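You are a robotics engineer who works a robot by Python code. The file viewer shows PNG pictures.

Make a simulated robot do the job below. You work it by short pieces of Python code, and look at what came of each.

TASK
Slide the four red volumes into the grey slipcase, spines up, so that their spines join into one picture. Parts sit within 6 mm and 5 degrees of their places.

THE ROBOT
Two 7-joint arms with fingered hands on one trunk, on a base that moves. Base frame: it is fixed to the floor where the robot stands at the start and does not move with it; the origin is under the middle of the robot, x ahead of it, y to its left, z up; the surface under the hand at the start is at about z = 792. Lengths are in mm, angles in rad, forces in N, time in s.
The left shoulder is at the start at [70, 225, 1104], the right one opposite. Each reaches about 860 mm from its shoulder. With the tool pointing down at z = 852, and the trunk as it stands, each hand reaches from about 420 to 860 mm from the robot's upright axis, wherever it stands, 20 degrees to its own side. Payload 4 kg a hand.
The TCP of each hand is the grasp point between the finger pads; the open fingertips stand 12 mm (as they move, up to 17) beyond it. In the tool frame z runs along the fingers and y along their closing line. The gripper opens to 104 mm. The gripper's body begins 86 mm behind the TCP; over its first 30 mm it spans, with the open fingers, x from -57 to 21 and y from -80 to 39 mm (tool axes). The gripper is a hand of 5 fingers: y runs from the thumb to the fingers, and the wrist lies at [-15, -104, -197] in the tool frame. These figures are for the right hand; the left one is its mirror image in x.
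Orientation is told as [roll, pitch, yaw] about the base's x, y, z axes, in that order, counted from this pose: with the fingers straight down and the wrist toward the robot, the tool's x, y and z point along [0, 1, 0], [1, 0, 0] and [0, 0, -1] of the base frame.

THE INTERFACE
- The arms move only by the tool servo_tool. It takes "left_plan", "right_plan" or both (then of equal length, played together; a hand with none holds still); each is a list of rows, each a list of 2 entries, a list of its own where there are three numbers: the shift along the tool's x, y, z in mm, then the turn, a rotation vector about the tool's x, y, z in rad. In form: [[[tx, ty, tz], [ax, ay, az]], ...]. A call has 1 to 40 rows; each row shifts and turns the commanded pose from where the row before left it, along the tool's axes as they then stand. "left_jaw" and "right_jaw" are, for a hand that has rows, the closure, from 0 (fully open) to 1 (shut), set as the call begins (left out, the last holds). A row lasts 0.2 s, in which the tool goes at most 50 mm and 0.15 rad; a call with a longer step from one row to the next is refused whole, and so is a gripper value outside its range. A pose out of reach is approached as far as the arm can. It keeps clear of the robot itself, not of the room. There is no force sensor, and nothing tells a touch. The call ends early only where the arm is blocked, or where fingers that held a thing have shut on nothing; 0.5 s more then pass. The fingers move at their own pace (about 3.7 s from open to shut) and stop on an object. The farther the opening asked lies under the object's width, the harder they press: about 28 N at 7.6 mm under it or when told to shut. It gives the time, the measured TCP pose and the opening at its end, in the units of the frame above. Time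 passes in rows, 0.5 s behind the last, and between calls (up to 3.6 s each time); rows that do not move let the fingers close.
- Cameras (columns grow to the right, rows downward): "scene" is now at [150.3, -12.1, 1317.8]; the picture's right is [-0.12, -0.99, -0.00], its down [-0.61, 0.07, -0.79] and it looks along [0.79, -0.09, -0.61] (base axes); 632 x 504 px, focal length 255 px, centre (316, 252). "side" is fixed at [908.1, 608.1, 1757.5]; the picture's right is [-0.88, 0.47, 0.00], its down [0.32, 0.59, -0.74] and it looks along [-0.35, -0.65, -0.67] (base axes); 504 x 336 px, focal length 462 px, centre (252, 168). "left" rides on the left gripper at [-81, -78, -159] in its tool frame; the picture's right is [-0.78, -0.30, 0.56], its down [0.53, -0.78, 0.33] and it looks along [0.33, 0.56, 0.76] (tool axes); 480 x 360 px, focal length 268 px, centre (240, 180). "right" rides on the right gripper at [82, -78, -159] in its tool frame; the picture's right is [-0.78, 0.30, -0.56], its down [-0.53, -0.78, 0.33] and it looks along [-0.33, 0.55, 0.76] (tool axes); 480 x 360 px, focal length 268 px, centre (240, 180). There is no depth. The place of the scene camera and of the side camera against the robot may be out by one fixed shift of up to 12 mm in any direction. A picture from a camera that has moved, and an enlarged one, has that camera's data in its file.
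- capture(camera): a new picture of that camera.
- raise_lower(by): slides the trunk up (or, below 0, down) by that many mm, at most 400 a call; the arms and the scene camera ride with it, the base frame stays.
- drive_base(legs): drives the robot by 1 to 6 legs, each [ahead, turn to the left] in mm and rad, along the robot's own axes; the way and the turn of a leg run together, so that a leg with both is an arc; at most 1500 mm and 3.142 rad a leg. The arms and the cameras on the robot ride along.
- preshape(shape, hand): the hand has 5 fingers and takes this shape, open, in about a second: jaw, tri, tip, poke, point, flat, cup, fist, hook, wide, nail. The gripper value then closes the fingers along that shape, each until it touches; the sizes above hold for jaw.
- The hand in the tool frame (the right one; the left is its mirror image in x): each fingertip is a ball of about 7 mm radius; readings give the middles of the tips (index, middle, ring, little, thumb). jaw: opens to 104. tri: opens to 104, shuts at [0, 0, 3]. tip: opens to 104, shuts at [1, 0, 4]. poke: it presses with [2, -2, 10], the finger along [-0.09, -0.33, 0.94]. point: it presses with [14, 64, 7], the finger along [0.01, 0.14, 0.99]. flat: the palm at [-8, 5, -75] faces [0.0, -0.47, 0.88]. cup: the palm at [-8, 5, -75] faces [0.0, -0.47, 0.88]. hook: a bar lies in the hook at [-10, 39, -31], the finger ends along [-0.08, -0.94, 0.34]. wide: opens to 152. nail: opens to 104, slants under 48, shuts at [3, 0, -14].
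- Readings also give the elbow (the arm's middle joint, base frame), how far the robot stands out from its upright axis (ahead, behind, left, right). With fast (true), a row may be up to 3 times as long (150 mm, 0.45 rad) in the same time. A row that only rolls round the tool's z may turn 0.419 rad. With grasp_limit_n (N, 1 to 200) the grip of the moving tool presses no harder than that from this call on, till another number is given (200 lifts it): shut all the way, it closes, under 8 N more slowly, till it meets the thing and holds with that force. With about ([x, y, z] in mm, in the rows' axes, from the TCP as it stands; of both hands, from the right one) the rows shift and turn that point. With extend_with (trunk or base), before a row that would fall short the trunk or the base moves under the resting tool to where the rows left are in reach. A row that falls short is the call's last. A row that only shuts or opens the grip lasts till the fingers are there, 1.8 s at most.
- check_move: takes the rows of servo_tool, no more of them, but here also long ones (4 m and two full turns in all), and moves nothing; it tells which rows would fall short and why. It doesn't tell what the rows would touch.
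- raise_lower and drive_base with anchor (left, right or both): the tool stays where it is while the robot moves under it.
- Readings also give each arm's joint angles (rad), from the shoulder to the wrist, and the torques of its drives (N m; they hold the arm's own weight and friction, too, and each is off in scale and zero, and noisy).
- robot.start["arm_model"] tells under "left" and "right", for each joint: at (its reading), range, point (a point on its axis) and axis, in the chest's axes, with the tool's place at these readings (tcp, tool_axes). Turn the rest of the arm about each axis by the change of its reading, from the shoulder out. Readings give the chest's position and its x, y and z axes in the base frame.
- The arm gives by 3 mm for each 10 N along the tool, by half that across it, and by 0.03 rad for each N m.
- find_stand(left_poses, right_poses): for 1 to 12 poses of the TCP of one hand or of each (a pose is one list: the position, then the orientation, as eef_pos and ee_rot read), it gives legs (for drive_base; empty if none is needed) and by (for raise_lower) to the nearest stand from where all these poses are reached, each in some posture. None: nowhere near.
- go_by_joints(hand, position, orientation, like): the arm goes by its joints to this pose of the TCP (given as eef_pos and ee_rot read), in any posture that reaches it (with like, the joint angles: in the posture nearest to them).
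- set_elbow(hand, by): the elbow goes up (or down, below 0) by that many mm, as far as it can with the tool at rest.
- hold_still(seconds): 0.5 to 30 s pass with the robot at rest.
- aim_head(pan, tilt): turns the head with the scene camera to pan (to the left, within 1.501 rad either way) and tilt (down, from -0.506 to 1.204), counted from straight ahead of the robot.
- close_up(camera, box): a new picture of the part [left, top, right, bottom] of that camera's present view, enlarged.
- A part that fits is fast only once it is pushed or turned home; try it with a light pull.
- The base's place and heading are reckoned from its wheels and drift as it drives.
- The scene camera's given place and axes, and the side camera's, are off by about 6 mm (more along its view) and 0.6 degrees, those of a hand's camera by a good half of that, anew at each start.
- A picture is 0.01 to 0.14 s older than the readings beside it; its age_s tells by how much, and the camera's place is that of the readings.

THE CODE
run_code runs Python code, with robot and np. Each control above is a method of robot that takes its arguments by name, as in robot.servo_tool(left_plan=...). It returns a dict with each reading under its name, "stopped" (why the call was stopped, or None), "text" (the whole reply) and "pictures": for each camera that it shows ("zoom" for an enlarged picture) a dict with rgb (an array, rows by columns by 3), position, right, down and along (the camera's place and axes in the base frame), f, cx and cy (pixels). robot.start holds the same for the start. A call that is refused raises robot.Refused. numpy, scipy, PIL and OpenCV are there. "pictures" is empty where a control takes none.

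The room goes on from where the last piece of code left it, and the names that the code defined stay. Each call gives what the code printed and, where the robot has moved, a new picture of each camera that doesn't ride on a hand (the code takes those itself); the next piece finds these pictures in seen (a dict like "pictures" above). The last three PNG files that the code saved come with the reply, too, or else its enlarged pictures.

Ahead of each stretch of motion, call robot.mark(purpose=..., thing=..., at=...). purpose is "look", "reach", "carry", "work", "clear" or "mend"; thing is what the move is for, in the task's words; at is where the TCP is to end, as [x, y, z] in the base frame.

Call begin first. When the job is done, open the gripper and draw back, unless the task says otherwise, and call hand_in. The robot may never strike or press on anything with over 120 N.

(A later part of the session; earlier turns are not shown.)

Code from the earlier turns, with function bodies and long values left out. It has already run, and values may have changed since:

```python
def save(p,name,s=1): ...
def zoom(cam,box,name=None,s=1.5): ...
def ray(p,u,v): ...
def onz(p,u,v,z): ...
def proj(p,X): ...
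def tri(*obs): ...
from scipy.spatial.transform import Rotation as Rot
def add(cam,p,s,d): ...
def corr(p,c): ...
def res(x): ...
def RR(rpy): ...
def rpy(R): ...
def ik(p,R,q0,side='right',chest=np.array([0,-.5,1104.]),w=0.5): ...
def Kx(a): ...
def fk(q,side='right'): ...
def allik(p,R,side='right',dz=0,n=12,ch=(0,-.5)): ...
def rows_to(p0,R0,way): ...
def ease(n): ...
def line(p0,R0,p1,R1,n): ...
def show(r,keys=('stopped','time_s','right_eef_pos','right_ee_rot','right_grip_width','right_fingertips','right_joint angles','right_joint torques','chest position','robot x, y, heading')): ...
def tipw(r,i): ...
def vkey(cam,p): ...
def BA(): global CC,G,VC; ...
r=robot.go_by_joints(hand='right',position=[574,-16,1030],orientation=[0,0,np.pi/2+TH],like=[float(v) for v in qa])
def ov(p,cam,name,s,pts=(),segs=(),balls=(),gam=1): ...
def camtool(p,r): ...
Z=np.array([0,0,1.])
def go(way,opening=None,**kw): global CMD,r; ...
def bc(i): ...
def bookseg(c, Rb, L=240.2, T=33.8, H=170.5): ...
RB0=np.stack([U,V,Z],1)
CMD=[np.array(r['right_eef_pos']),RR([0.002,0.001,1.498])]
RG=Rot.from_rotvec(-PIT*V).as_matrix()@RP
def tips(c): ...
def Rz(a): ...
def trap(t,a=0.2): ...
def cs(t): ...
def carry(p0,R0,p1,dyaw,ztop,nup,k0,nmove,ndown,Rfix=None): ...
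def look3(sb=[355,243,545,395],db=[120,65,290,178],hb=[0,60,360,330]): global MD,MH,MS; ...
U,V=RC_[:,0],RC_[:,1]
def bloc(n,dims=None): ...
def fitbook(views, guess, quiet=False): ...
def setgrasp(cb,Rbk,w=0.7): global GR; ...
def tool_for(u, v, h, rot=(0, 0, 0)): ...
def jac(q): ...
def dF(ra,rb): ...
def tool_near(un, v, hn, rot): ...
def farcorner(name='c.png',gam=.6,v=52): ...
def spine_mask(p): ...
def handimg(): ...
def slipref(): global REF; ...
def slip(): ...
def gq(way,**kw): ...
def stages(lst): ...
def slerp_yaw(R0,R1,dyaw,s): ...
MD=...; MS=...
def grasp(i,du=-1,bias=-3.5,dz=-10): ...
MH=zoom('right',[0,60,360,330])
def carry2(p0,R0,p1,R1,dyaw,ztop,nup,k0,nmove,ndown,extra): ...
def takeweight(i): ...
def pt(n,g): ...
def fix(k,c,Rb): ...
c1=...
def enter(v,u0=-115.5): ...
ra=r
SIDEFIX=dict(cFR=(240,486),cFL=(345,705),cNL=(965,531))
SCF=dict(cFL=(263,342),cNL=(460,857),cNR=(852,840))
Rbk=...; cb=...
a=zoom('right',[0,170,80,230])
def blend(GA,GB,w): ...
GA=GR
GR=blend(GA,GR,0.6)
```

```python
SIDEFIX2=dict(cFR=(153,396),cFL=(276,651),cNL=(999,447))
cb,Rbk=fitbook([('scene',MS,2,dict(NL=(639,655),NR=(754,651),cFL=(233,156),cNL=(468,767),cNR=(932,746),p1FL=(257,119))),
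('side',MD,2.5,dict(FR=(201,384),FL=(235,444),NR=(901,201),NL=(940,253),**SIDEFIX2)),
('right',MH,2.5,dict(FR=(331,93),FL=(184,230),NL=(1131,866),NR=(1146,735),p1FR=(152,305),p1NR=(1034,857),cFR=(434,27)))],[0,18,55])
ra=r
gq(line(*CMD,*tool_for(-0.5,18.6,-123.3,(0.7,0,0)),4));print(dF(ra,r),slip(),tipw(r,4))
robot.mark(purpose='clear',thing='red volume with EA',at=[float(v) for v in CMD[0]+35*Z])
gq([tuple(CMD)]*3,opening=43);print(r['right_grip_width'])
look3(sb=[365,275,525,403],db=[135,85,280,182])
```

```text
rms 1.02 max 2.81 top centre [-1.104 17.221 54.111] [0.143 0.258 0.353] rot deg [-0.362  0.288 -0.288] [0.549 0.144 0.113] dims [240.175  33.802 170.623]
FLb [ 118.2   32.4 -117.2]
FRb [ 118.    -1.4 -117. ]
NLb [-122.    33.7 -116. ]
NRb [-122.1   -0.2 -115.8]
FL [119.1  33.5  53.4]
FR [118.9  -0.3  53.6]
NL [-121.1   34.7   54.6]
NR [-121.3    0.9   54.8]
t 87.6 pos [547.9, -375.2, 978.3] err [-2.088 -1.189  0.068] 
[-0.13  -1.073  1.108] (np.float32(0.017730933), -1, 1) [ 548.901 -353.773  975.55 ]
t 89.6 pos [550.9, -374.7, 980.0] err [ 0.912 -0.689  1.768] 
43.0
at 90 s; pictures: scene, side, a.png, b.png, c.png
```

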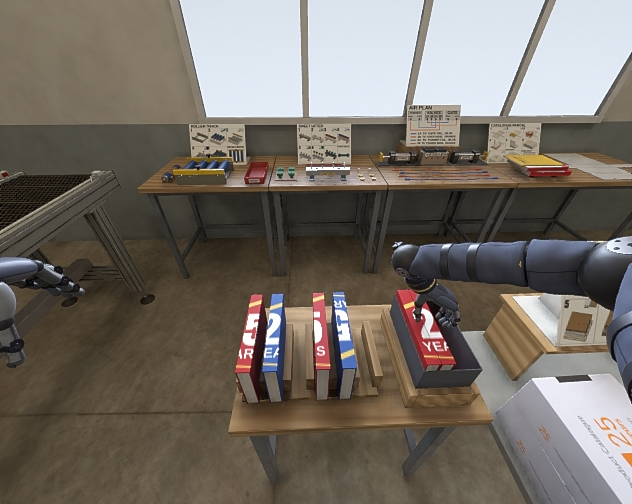

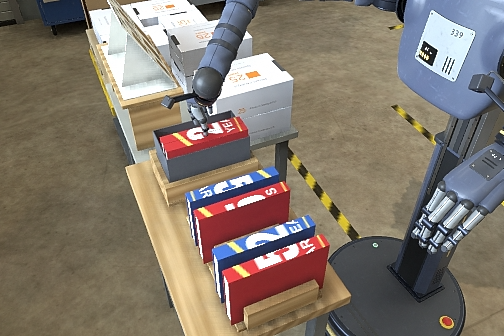

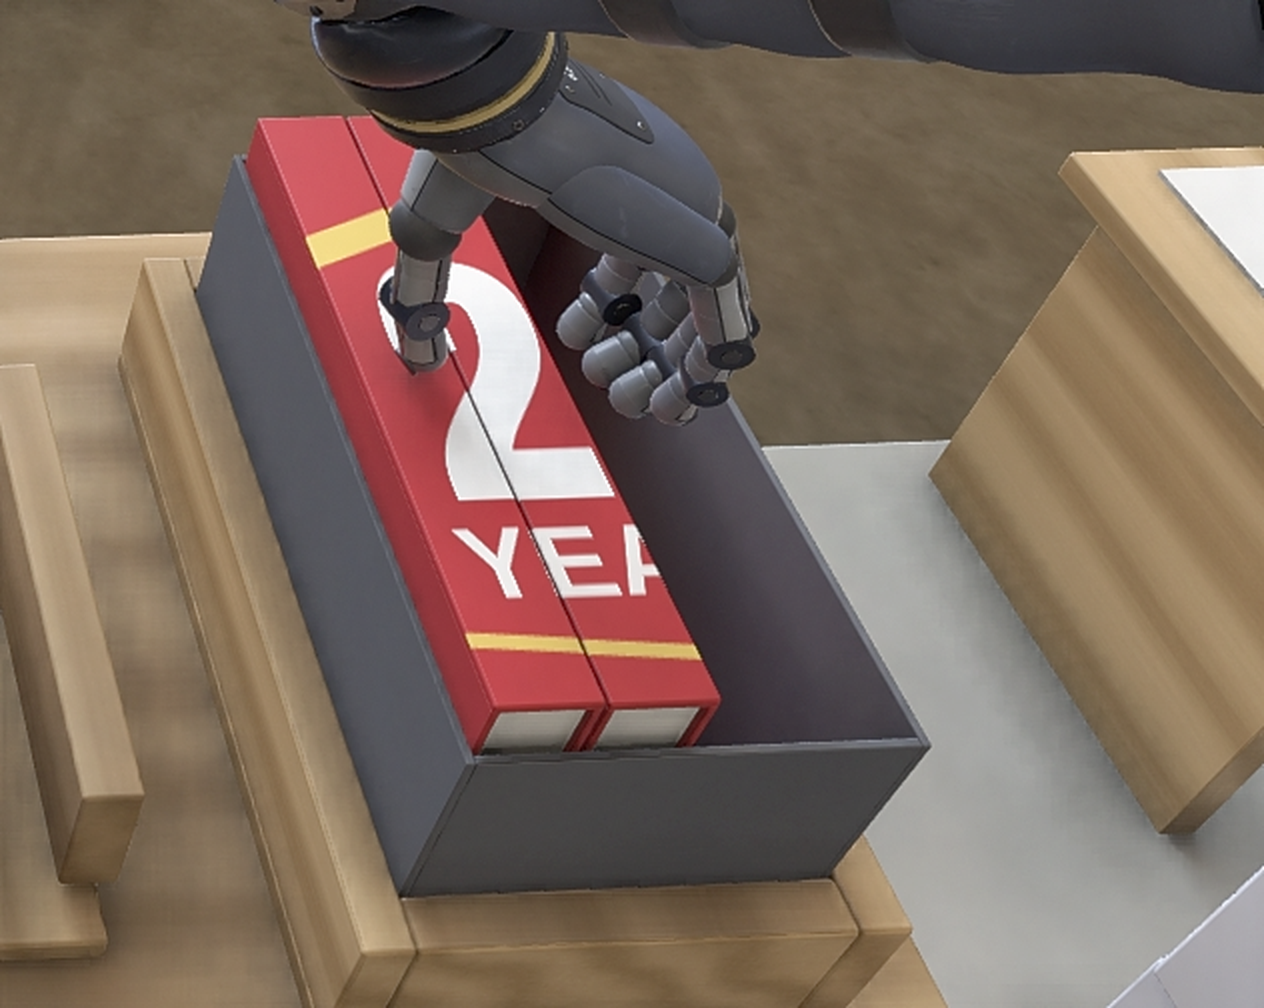

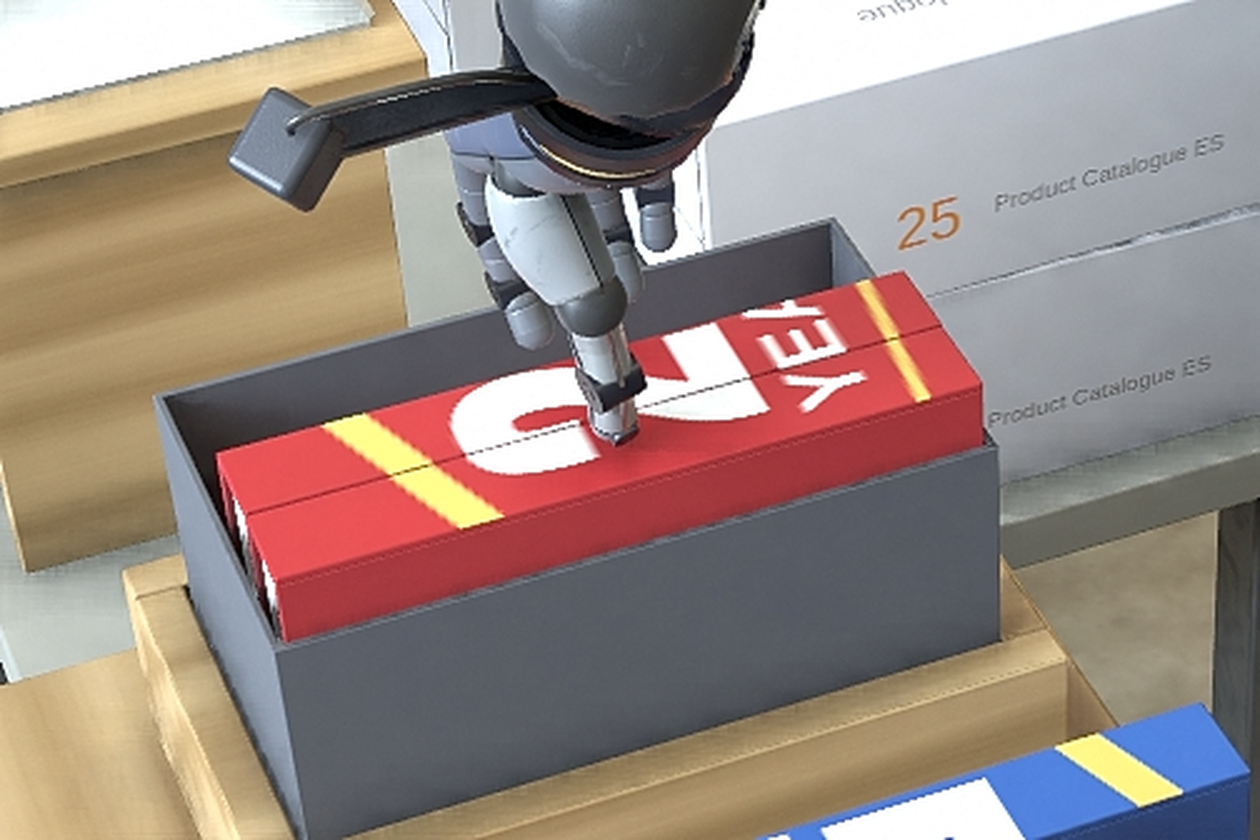

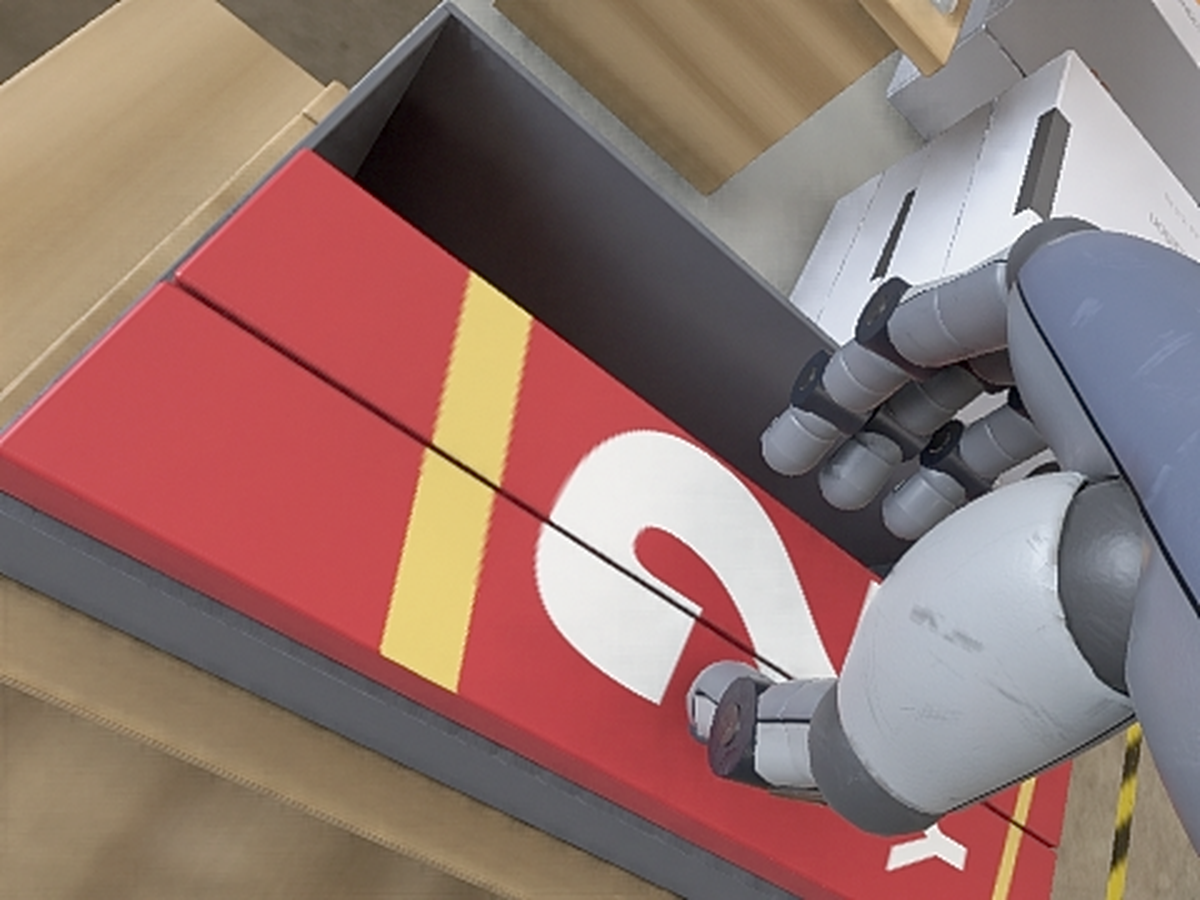

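```python
c2,R2b_=fitbook([('scene',MS,2,dict(NL=(608,706),NR=(721,701),FL=(347,116),cFL=(233,156),cNL=(468,766),cNR=(932,745),p1FL=(257,119))),
('side',MD,2.5,dict(FR=(215,455),NR=(904,270),NL=(943,323),**SIDEFIX2)),
('right',MH,2.5,dict(FR=(305,146),FL=(174,275),NL=(1057,847),p1FR=(168,280),cFR=(448,-1)))],[0,18,25]);fix(2,c2,R2b_)
t1=bc(1)-1.5*U-10*Z
way=carry2(*CMD,t1+28*Z,RG,np.pi,1015,5,2,26,6,1)
c=robot.check_move(right_plan=rows_to(*CMD,way+[(t1,RG),(t1+200*Z,RG)]));print(c['text'][:200])
if c['text'].startswith('every'):
    robot.mark(purpose='reach',thing='red volume with AR (third of the picture)',at=[float(v) for v in t1])
    go(way);tips(bc(1))
    MS=zoom('scene',[210,270,370,398]);ov(MS,'scene','a.png',2,gam=.8,segs=bookseg(bc(1),RB0))
    MH=zoom('right',[0,60,360,330]);ov(MH,'right','c.png',2.5,gam=.75,segs=bookseg(bc(1),RB0))
```

```text
rms 0.83 max 1.69 top centre [-1.06  17.454 25.763] [0.16  0.253 0.375] rot deg [ 0.454  0.117 -0.205] [0.792 0.144 0.1  ] dims [240.475  33.814 170.623]
FLb [ 118.9   35.3 -145. ]
FRb [ 118.8    1.5 -145.2]
NLb [-121.6   36.1 -144.5]
NRb [-121.7    2.3 -144.7]
FL [119.2  33.9  25.7]
FR [119.1   0.1  25.4]
NL [-121.2   34.8   26.1]
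NR [-121.4    1.    25.9]
every row is in reach
right fingertips at the last pose, as now bent (base frame): [[578.0, 136.0, 1148.0], [595.0, 136.0, 1150.0], [611.0, 134.0, 1156.0], [625.0, 134.0, 1170.0], [580.0, 78.0, 1150.0
stopped None
time_s 95.7
right_eef_pos [582.1, 107.8, 980.2]
right_ee_rot [-0.102, 0.006, 1.496]
right_grip_width 43.0
right_fingertips [[5.7, 28.2, 3.8], [-11.4, 29.1, 3.6], [-27.6, 29.5, 0.6], [-42.4, 29.8, -13.3], [-0.1, -29.5, 3.5]]
right_joint angles [1.403, 0.091, -1.81, 1.08, 1.871, -0.677, -0.714]
right_joint torques [24.28, -0.96, 5.61, -0.1, 0.14, 0.48, -0.04]
chest position [-0.2, 1.4, 1333.1]
robot x, y, heading [0.1, -0.9, -0.003]
err [ 0.17   2.071 -1.008] [-5.782  3.157 -1.304]
0 -6.7 30.3 12.5
1 10.3 31.2 14.4
2 26.1 31.6 19.0
3 39.4 31.9 34.4
4 -1.1 -27.4 13.7
at 96 s; pictures: scene, side, a.png, c.png
```

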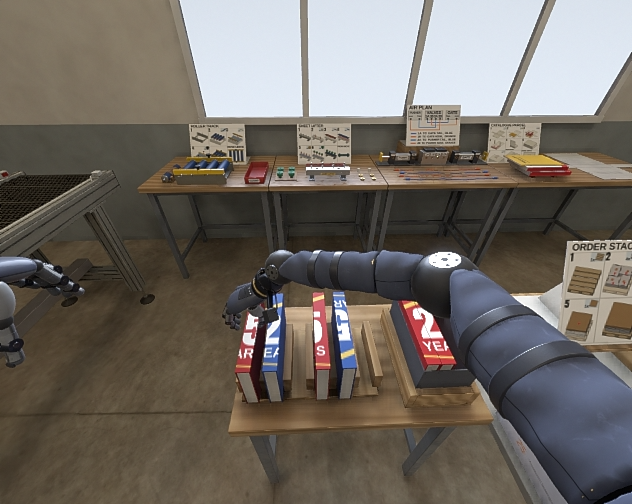

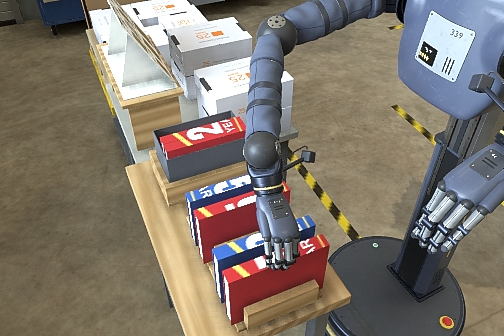

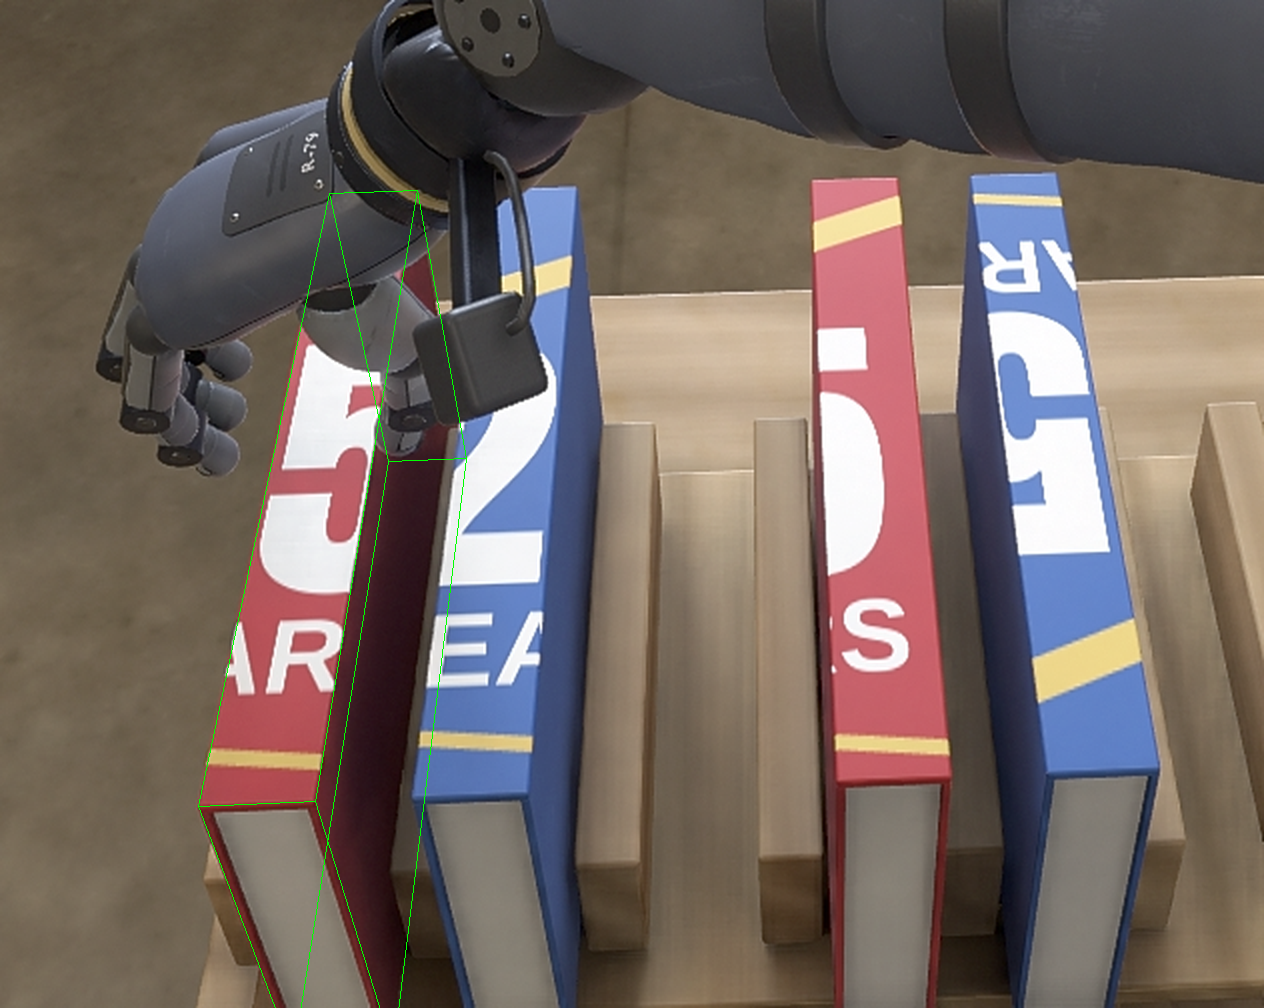

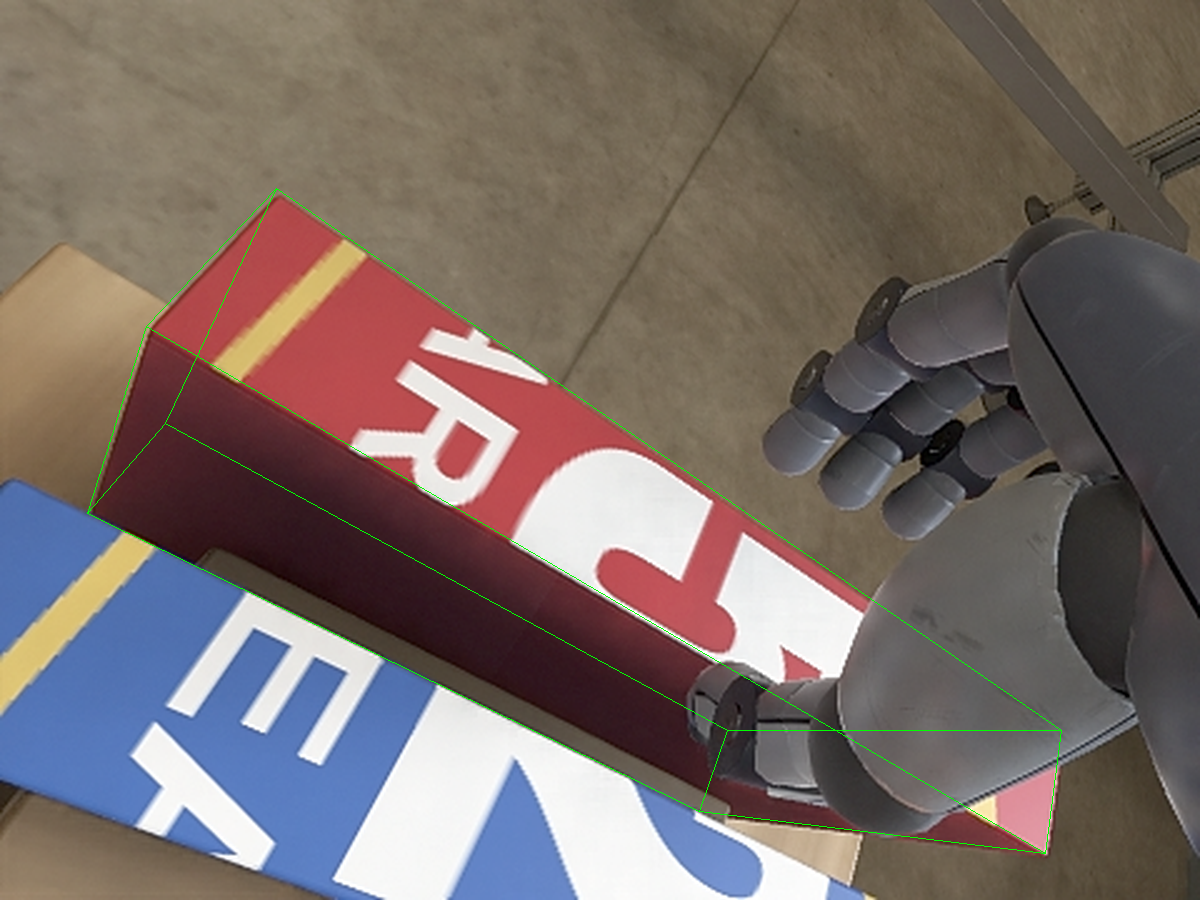

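```python
def grasp(i,du=-1,bias=-3.5,dz=-10,op=39.5,vc=-0.3):
    t=bc(i)+du*U+bias*V+dz*Z;r0=r
    gq(line(*CMD,t,RG,5),opening=op);F=dF(r0,r);print(F,r['right_grip_width']);tips(bc(i))
    if r['right_eef_pos'][2]-t[2]>2.5 or F[2]>6: print('HALT');return False
    gq([(bc(i)+du*U+vc*V+(dz-0.5)*Z,RG)]*7,opening=0);tips(bc(i));print(r['right_grip_width']);return True
if grasp(1,du=-1.5,bias=-1.2,dz=-8.3,op=None,vc=-1.2):
    robot.mark(purpose='carry',thing='red volume with AR into the grey slipcase',at=[543,-411,980])
    if takeweight(1):
        p1,R1=tool_near(-114,-27,7,(0,-4,1.0))
        way=carry2(*CMD,p1,R1,0,1156,10,8,19,5,4)
        c=robot.check_move(right_plan=rows_to(*CMD,way));print(c['text'][:200])
        if c['text'].startswith('every'):
            go(way);look3(db=[105,50,290,173])
```

```text
t 97.0 pos [580.8, 106.6, 956.1] err [-1.041  2.067  1.192] 
[-0.262 -0.633  1.058] 43.0
0 -8.0 29.0 -11.6
1 9.0 29.9 -9.7
2 24.8 30.3 -5.0
3 38.1 30.7 10.3
4 -2.2 -28.7 -10.4
t 99.3 pos [580.9, 106.2, 953.5] err [-0.941  1.667 -0.908] 
0 -8.3 20.0 -14.9
1 8.8 21.8 -12.8
2 25.4 21.3 -7.0
3 38.4 17.5 7.2
4 -2.4 -22.8 -12.4
24.4
t 100.8 pos [582.9, 105.5, 965.5] err [1.059 0.967 0.092] 
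dF [-1.82   1.163 -7.741] slip (np.float32(0.05772296), 0, -4) 23.4
at 101 s; pictures: scene, side, 202_zoom.png, 204_zoom.png
```

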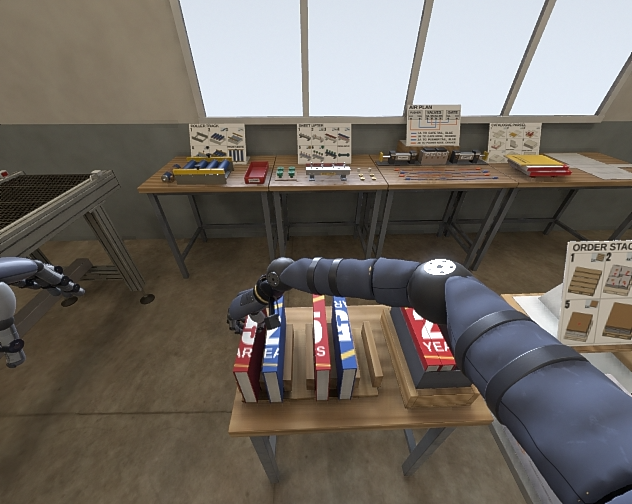

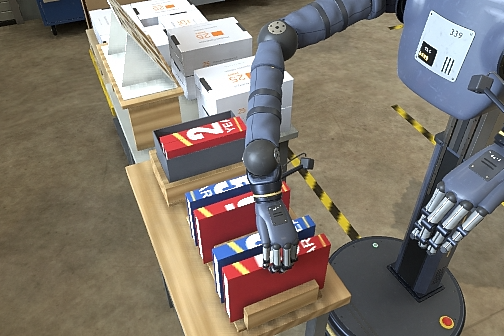

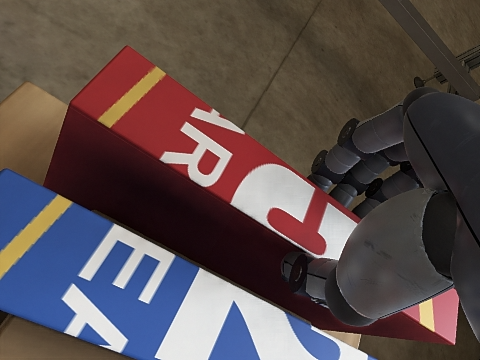

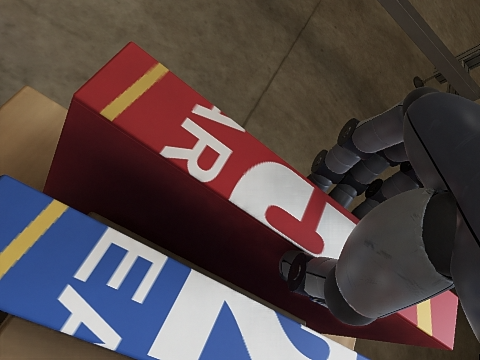

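```python
p1,R1=tool_near(-114,-27,7,(0,-4,1.0))
way=carry2(*CMD,p1,R1,0,1156,10,8,19,5,4)
c=robot.check_move(right_plan=rows_to(*CMD,way));print(c['text'][:200])
if c['text'].startswith('every'):
    go(way);look3(db=[105,50,290,173])
```

```text
every row is in reach
right fingertips at the last pose, as now bent (base frame): [[532.0, -396.0, 1113.0], [550.0, -397.0, 1116.0], [565.0, -399.0, 1123.0], [578.0, -403.0, 1138.0], [535.0, -439.0, 
stopped None
time_s 108.0
right_eef_pos [535.6, -418.4, 1117.7]
right_ee_rot [-0.171, 0.001, 1.513]
right_grip_width 23.6
right_fingertips [[6.9, 20.8, 3.6], [-11.0, 21.4, 4.1], [-26.4, 20.1, 0.8], [-42.5, 16.9, -12.7], [0.3, -22.1, 1.8]]
right_joint angles [1.569, 1.229, -1.623, 1.323, 2.222, -1.299, -1.585]
right_joint torques [22.48, 0.48, 8.92, -0.03, 1.21, 0.2, -0.01]
chest position [1.4, -0.5, 1332.3]
robot x, y, heading [0.1, -0.9, -0.003]
err [-1.557  0.822  0.279] [-0.189  3.546 -1.376]
at 108 s; pictures: scene, side, a.png, b.png, c.png
```

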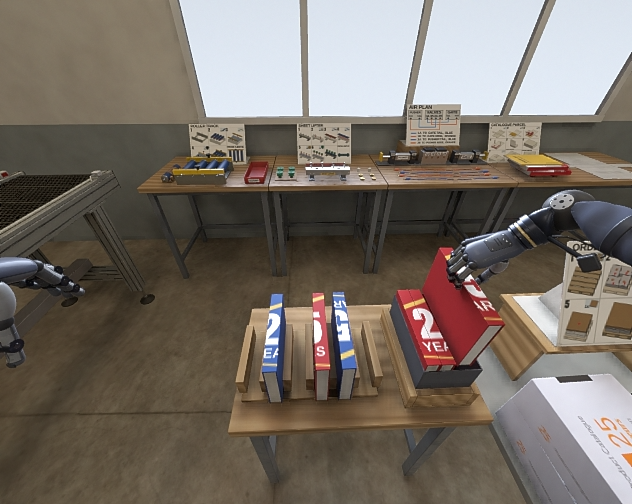

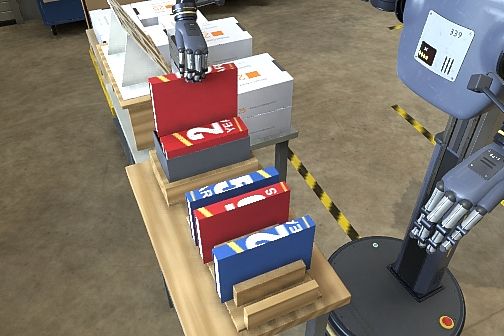

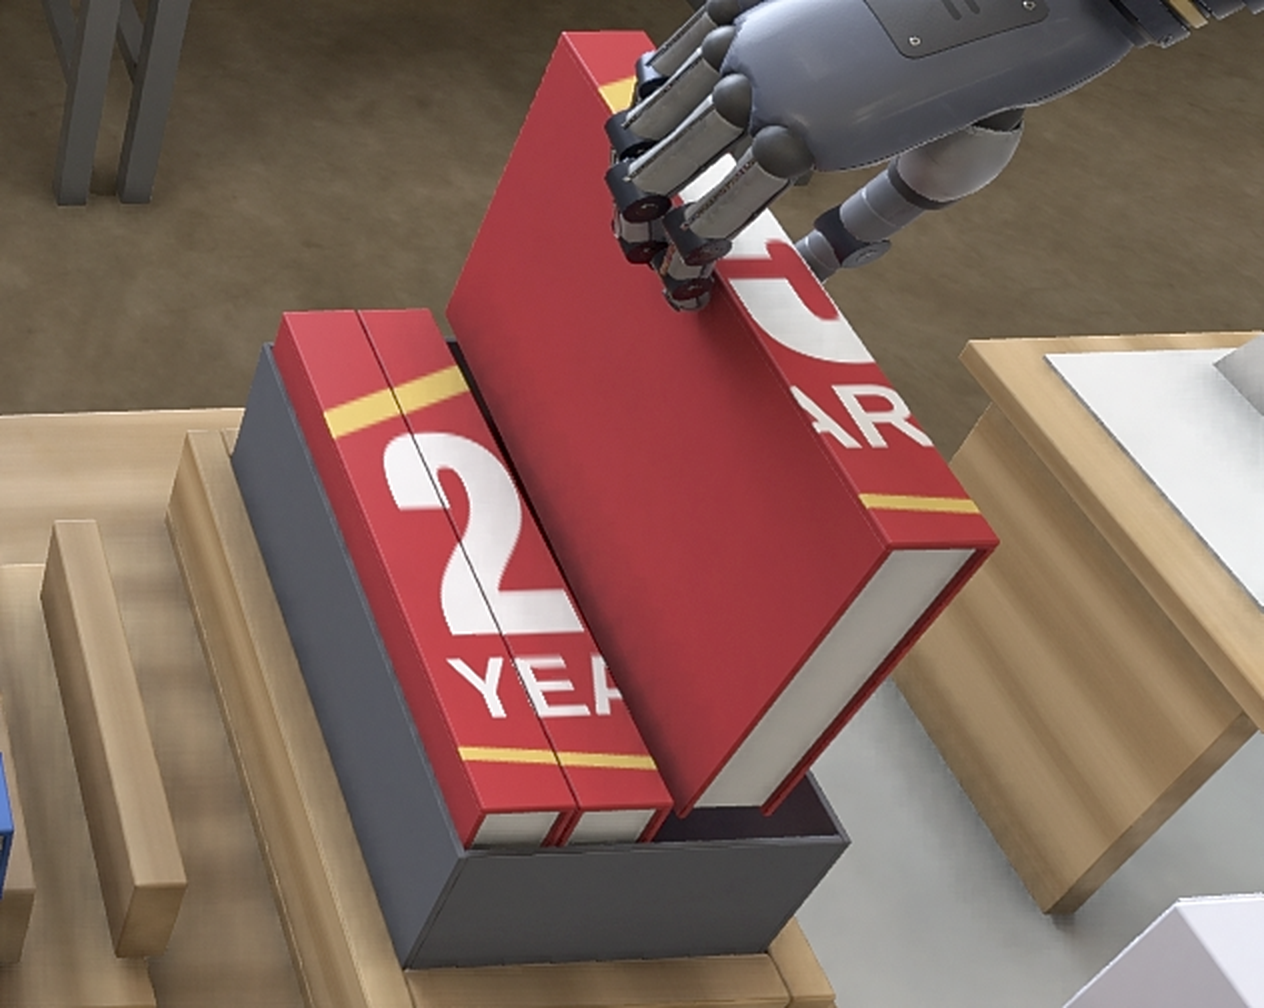

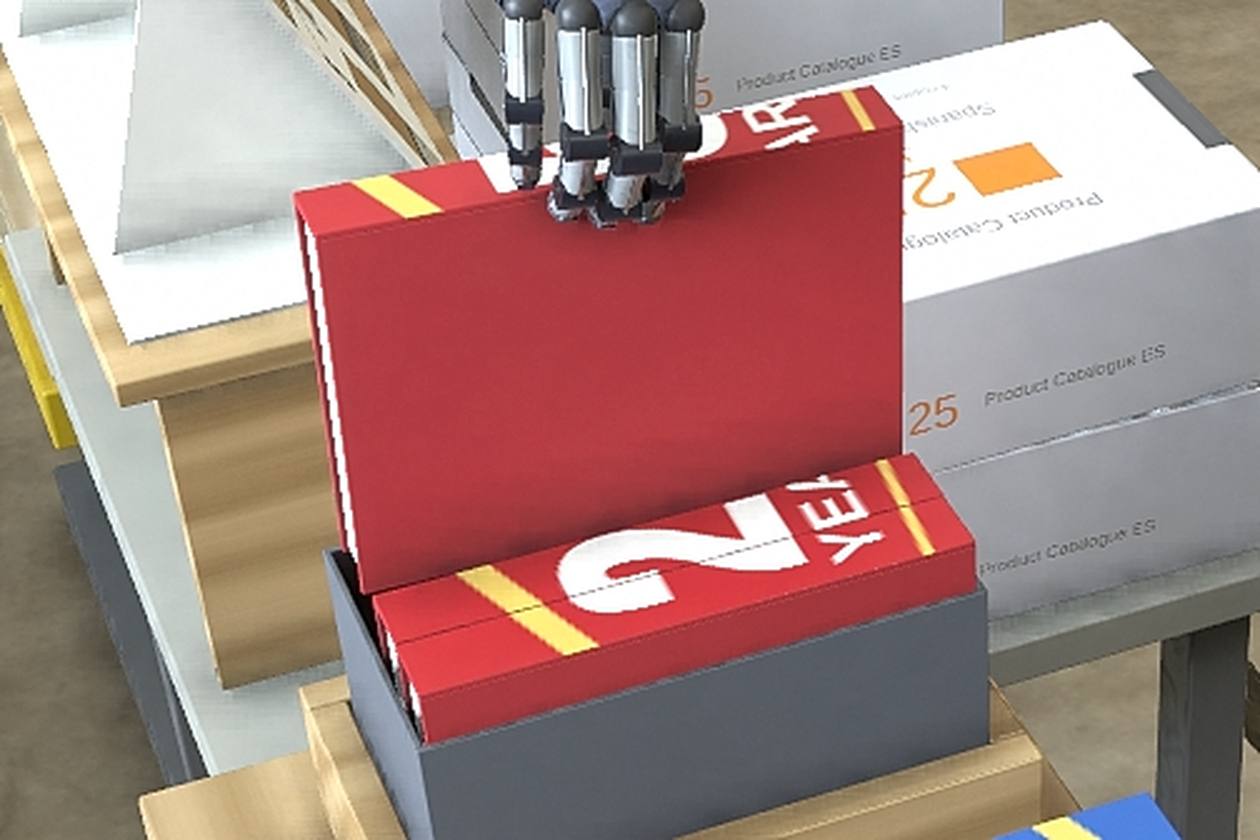

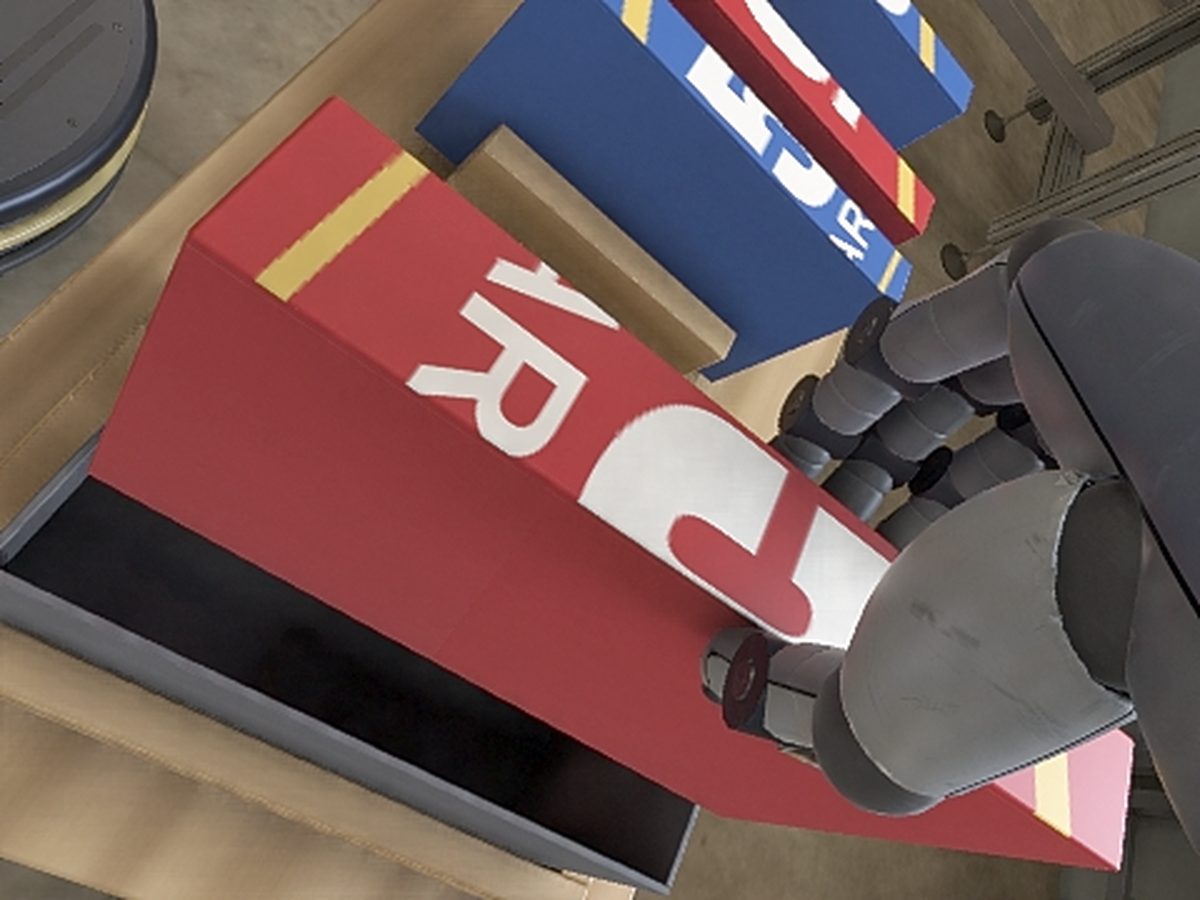

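```python
SIDEFIX3=dict(cFR=(322,551),cFL=(420,750),cNL=(988,591))
SCF=dict(cFL=(262,344),cNL=(458,858),cNR=(851,841))
c2,R2b_=fitbook([('scene',MS,2,dict(NL=(579,807),NR=(673,803),FL=(358,310),FR=(430,308),**SCF)),
('side',MD,2.5,dict(FR=(372,597),NR=(912,453),NL=(942,495),FL=(396,644),**SIDEFIX3))],[0,18,25],quiet=True)
cb,Rbk=fitbook([('scene',MS,2,dict(FL=(562,32),FR=(645,30),FLb=(445,314),NL=(889,547),NR=(1000,543),NLb=(676,818),NRb=(770,815),**SCF)),
('side',MD,2.5,dict(FR=(292,192),FL=(316,236),NR=(875,84),NL=(905,123),FLb=(362,595),**SIDEFIX3)),
('right',MH,2.5,dict(NL=(334,95),NR=(188,230),NRb=(87,473),FR=(1119,872),FL=(1134,741),FRb=(719,817),cFR=(668,895)))],[0,-27,180])
```

```text
rms 0.68 max 1.66 top centre [-0.595 17.151 25.506] [0.275 0.368 0.448] rot deg [ 0.093 -0.075 -0.094] [0.856 0.15  0.126] dims [240.172  33.785 170.623]
rms 0.80 max 1.88 top centre [ -5.925 -26.181 185.586] [0.236 0.294 0.311] rot deg [ 0.331 -2.406 -0.494] [0.094 0.069 0.075] dims [240.394  33.651 170.71 ]
FLb [121.5  -9.5  20.2]
FRb [121.2 -43.1  20. ]
NLb [-118.7   -7.4   10.1]
NRb [-119.   -41.     9.9]
FL [114.3 -10.4 190.7]
FR [114.  -44.1 190.5]
NL [-125.9   -8.3  180.6]
NR [-126.2  -42.   180.4]
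at 108 s; pictures: none, as the robot has not moved
```

```python
setgrasp(cb,Rbk,w=1);slipref();ra=r
gq(enter(-23,u0=-114.5));print(dF(ra,r),slip())
look3(db=[105,50,290,173],hb=[0,75,380,360])
```

```text
t 110.7 pos [536.2, -414.4, 1092.8] err [-0.591  1.675  1.833] 
[-0.133 -0.318  0.855] (np.float32(0.027570536), 0, 2)
at 111 s; pictures: scene, side, a.png, b.png, c.png
```

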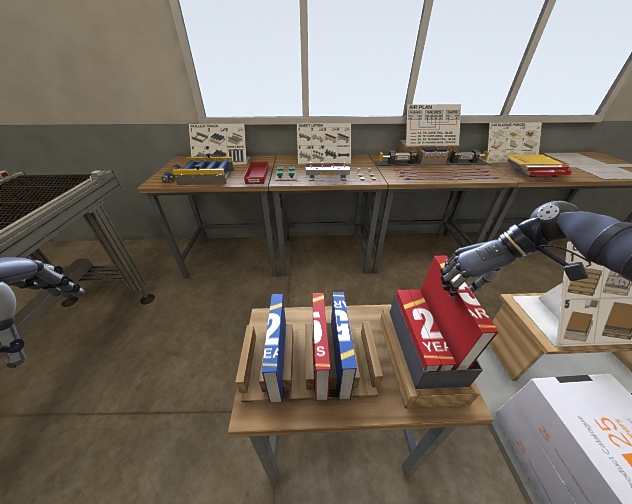

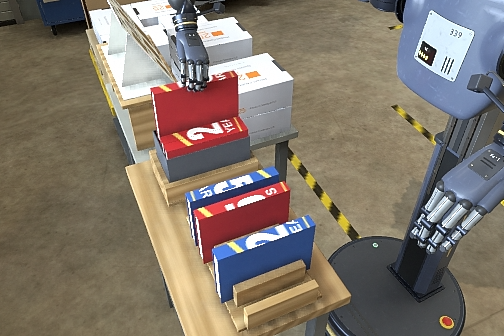

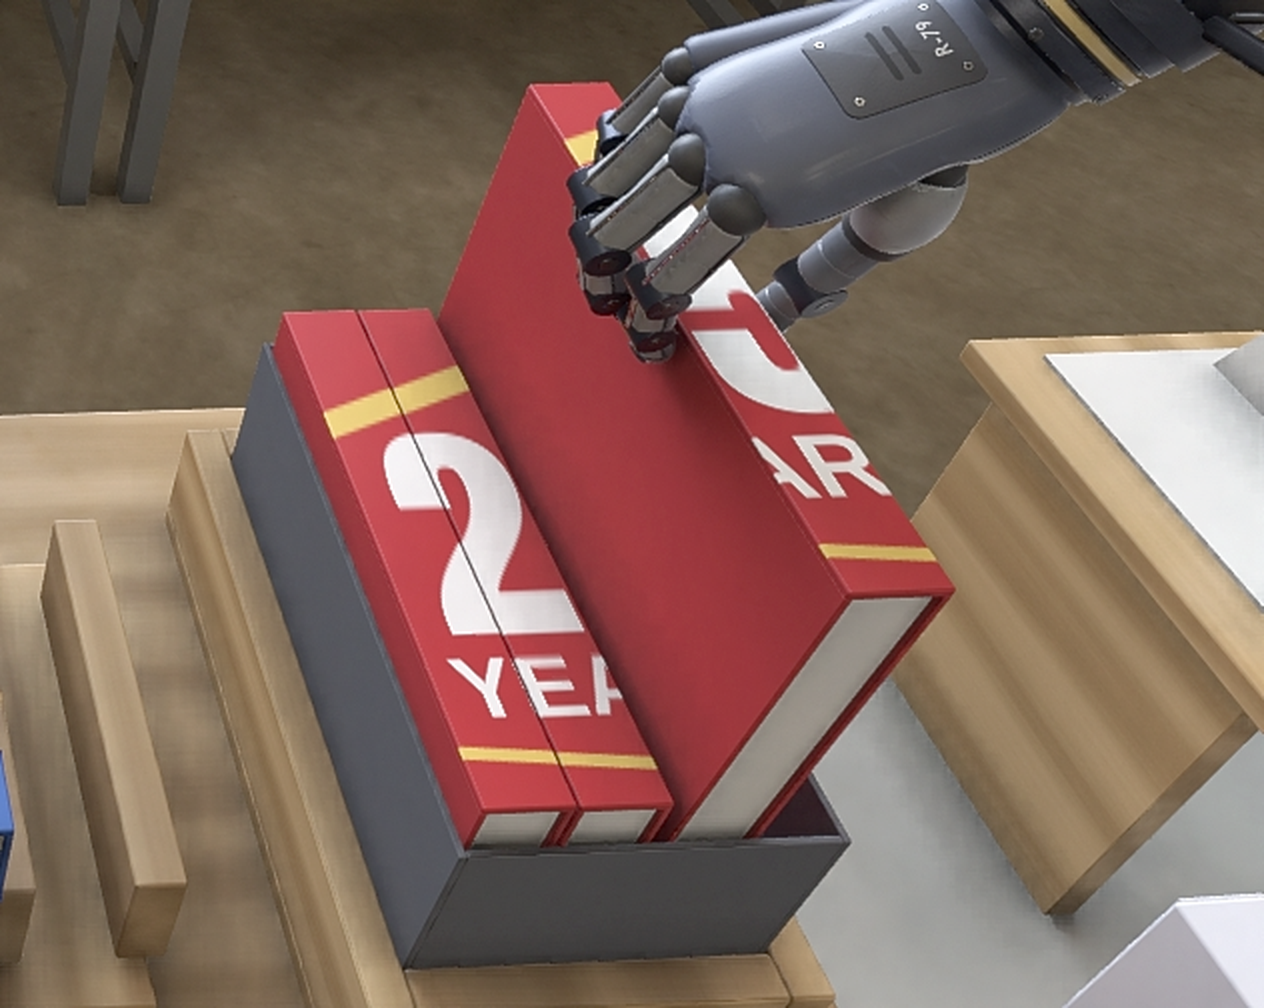

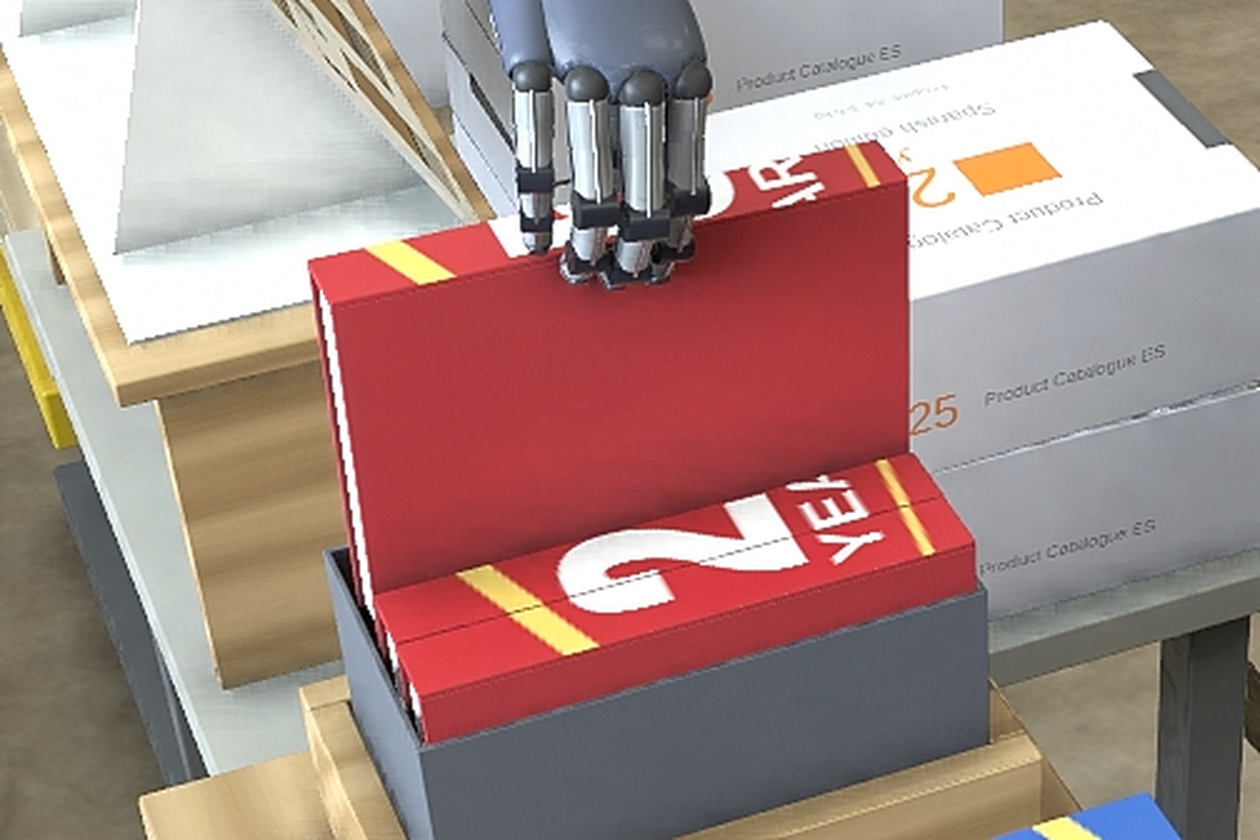

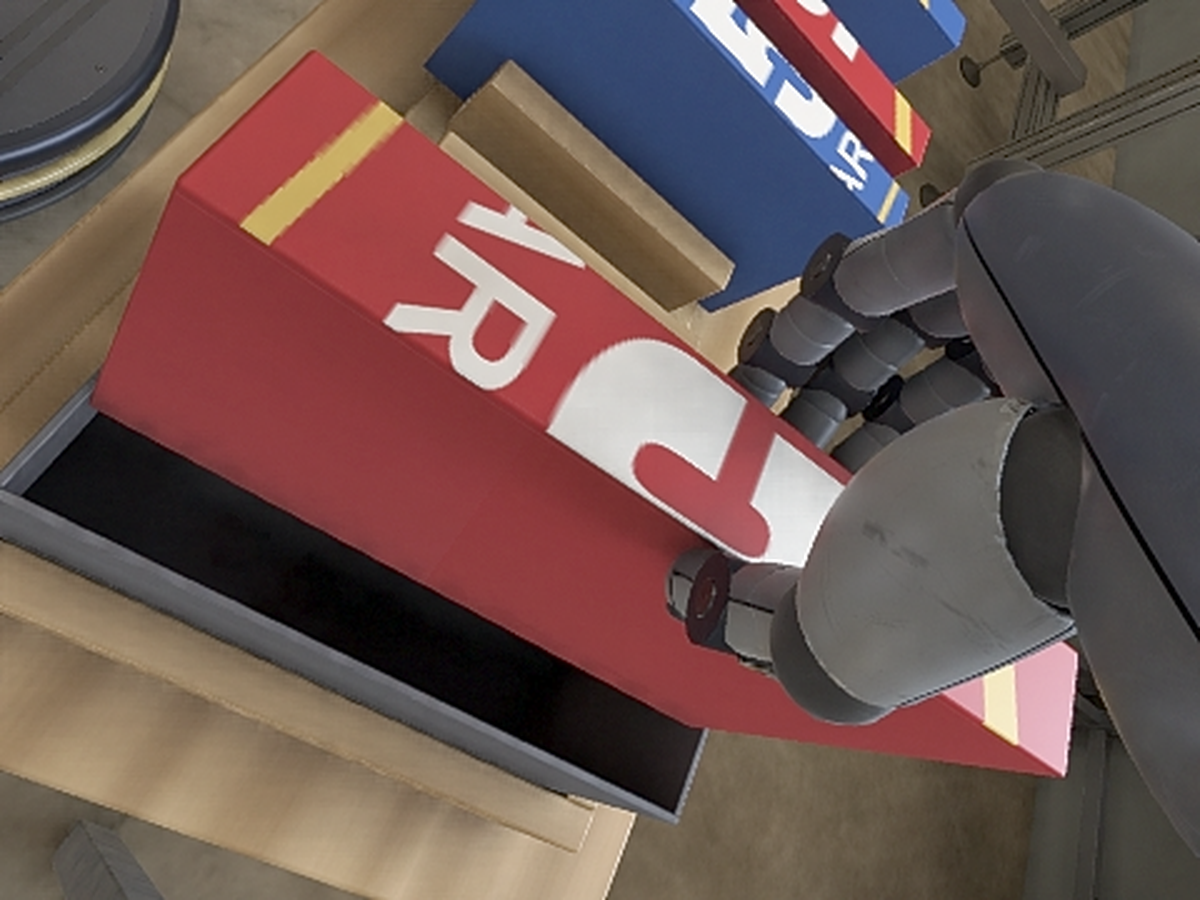

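```python
cb,Rbk=fitbook([('scene',MS,2,dict(FL=(528,85),FR=(610,82),NL=(848,595),NR=(957,591),**SCF)),
('side',MD,2.5,dict(FR=(307,261),FL=(331,306),NR=(877,140),NL=(907,178),**SIDEFIX3)),
('right',MH,2.5,dict(NL=(314,49),NR=(175,180),NRb=(90,405),FR=(1065,779),FL=(1079,654),FRb=(691,726),cFR=(678,824)))],[0,-27,180])
a=zoom('right',[180,280,260,340]);ov(a,'right','c.png',2,gam=.5)
```

```text
rms 0.77 max 1.90 top centre [ -5.691 -22.285 159.737] [0.246 0.292 0.322] rot deg [ 0.029 -1.602  0.318] [0.156 0.084 0.085] dims [240.462  33.76  170.353]
FLb [119.2  -4.6  -7.2]
FRb [119.3 -38.4  -7.2]
NLb [-121.2   -6.   -13.9]
NRb [-121.   -39.7  -13.9]
FL [114.4  -4.7 163.1]
FR [114.6 -38.5 163.1]
NL [-126.    -6.1  156.4]
NR [-125.8  -39.8  156.4]
at 111 s; pictures: c.png
```

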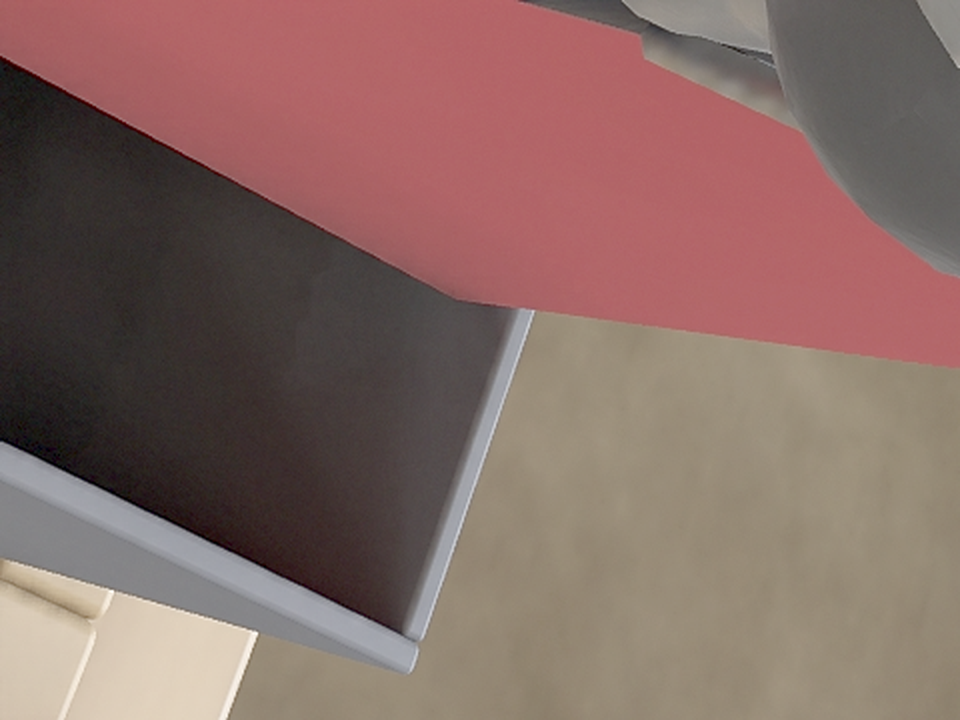

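```python
GA=GR;setgrasp(cb,Rbk,w=1);GR=blend(GA,GR,0.7)
ok=stages([(tool_for(-0.7,-20.5,-40,(0,-.2,0)),5),(tool_for(-0.5,-17.3,-116),9)])
print([tipw(r,i)[2].round(1) for i in range(5)],c2[2])
look3(sb=[365,275,525,403],db=[135,85,280,182],hb=[0,75,380,360])
```

```text
t 112.1 pos [541.6, -412.0, 1063.1] err [-0.285  2.441  1.003] 
   dF [ 1.103  0.748 -1.556] slip px (np.float32(0.0074103298), 0, 0)
t 114.2 pos [541.0, -409.3, 987.3] err [-1.287  1.962  1.195] 
   dF [ 2.465  1.864 -2.888] slip px (np.float32(0.017545233), 0, 0)
[np.float64(982.1), np.float64(984.5), np.float64(991.1), np.float64(1005.3), np.float64(985.6)] 966.716960767819
at 114 s; pictures: scene, side, a.png, b.png, c.png
```

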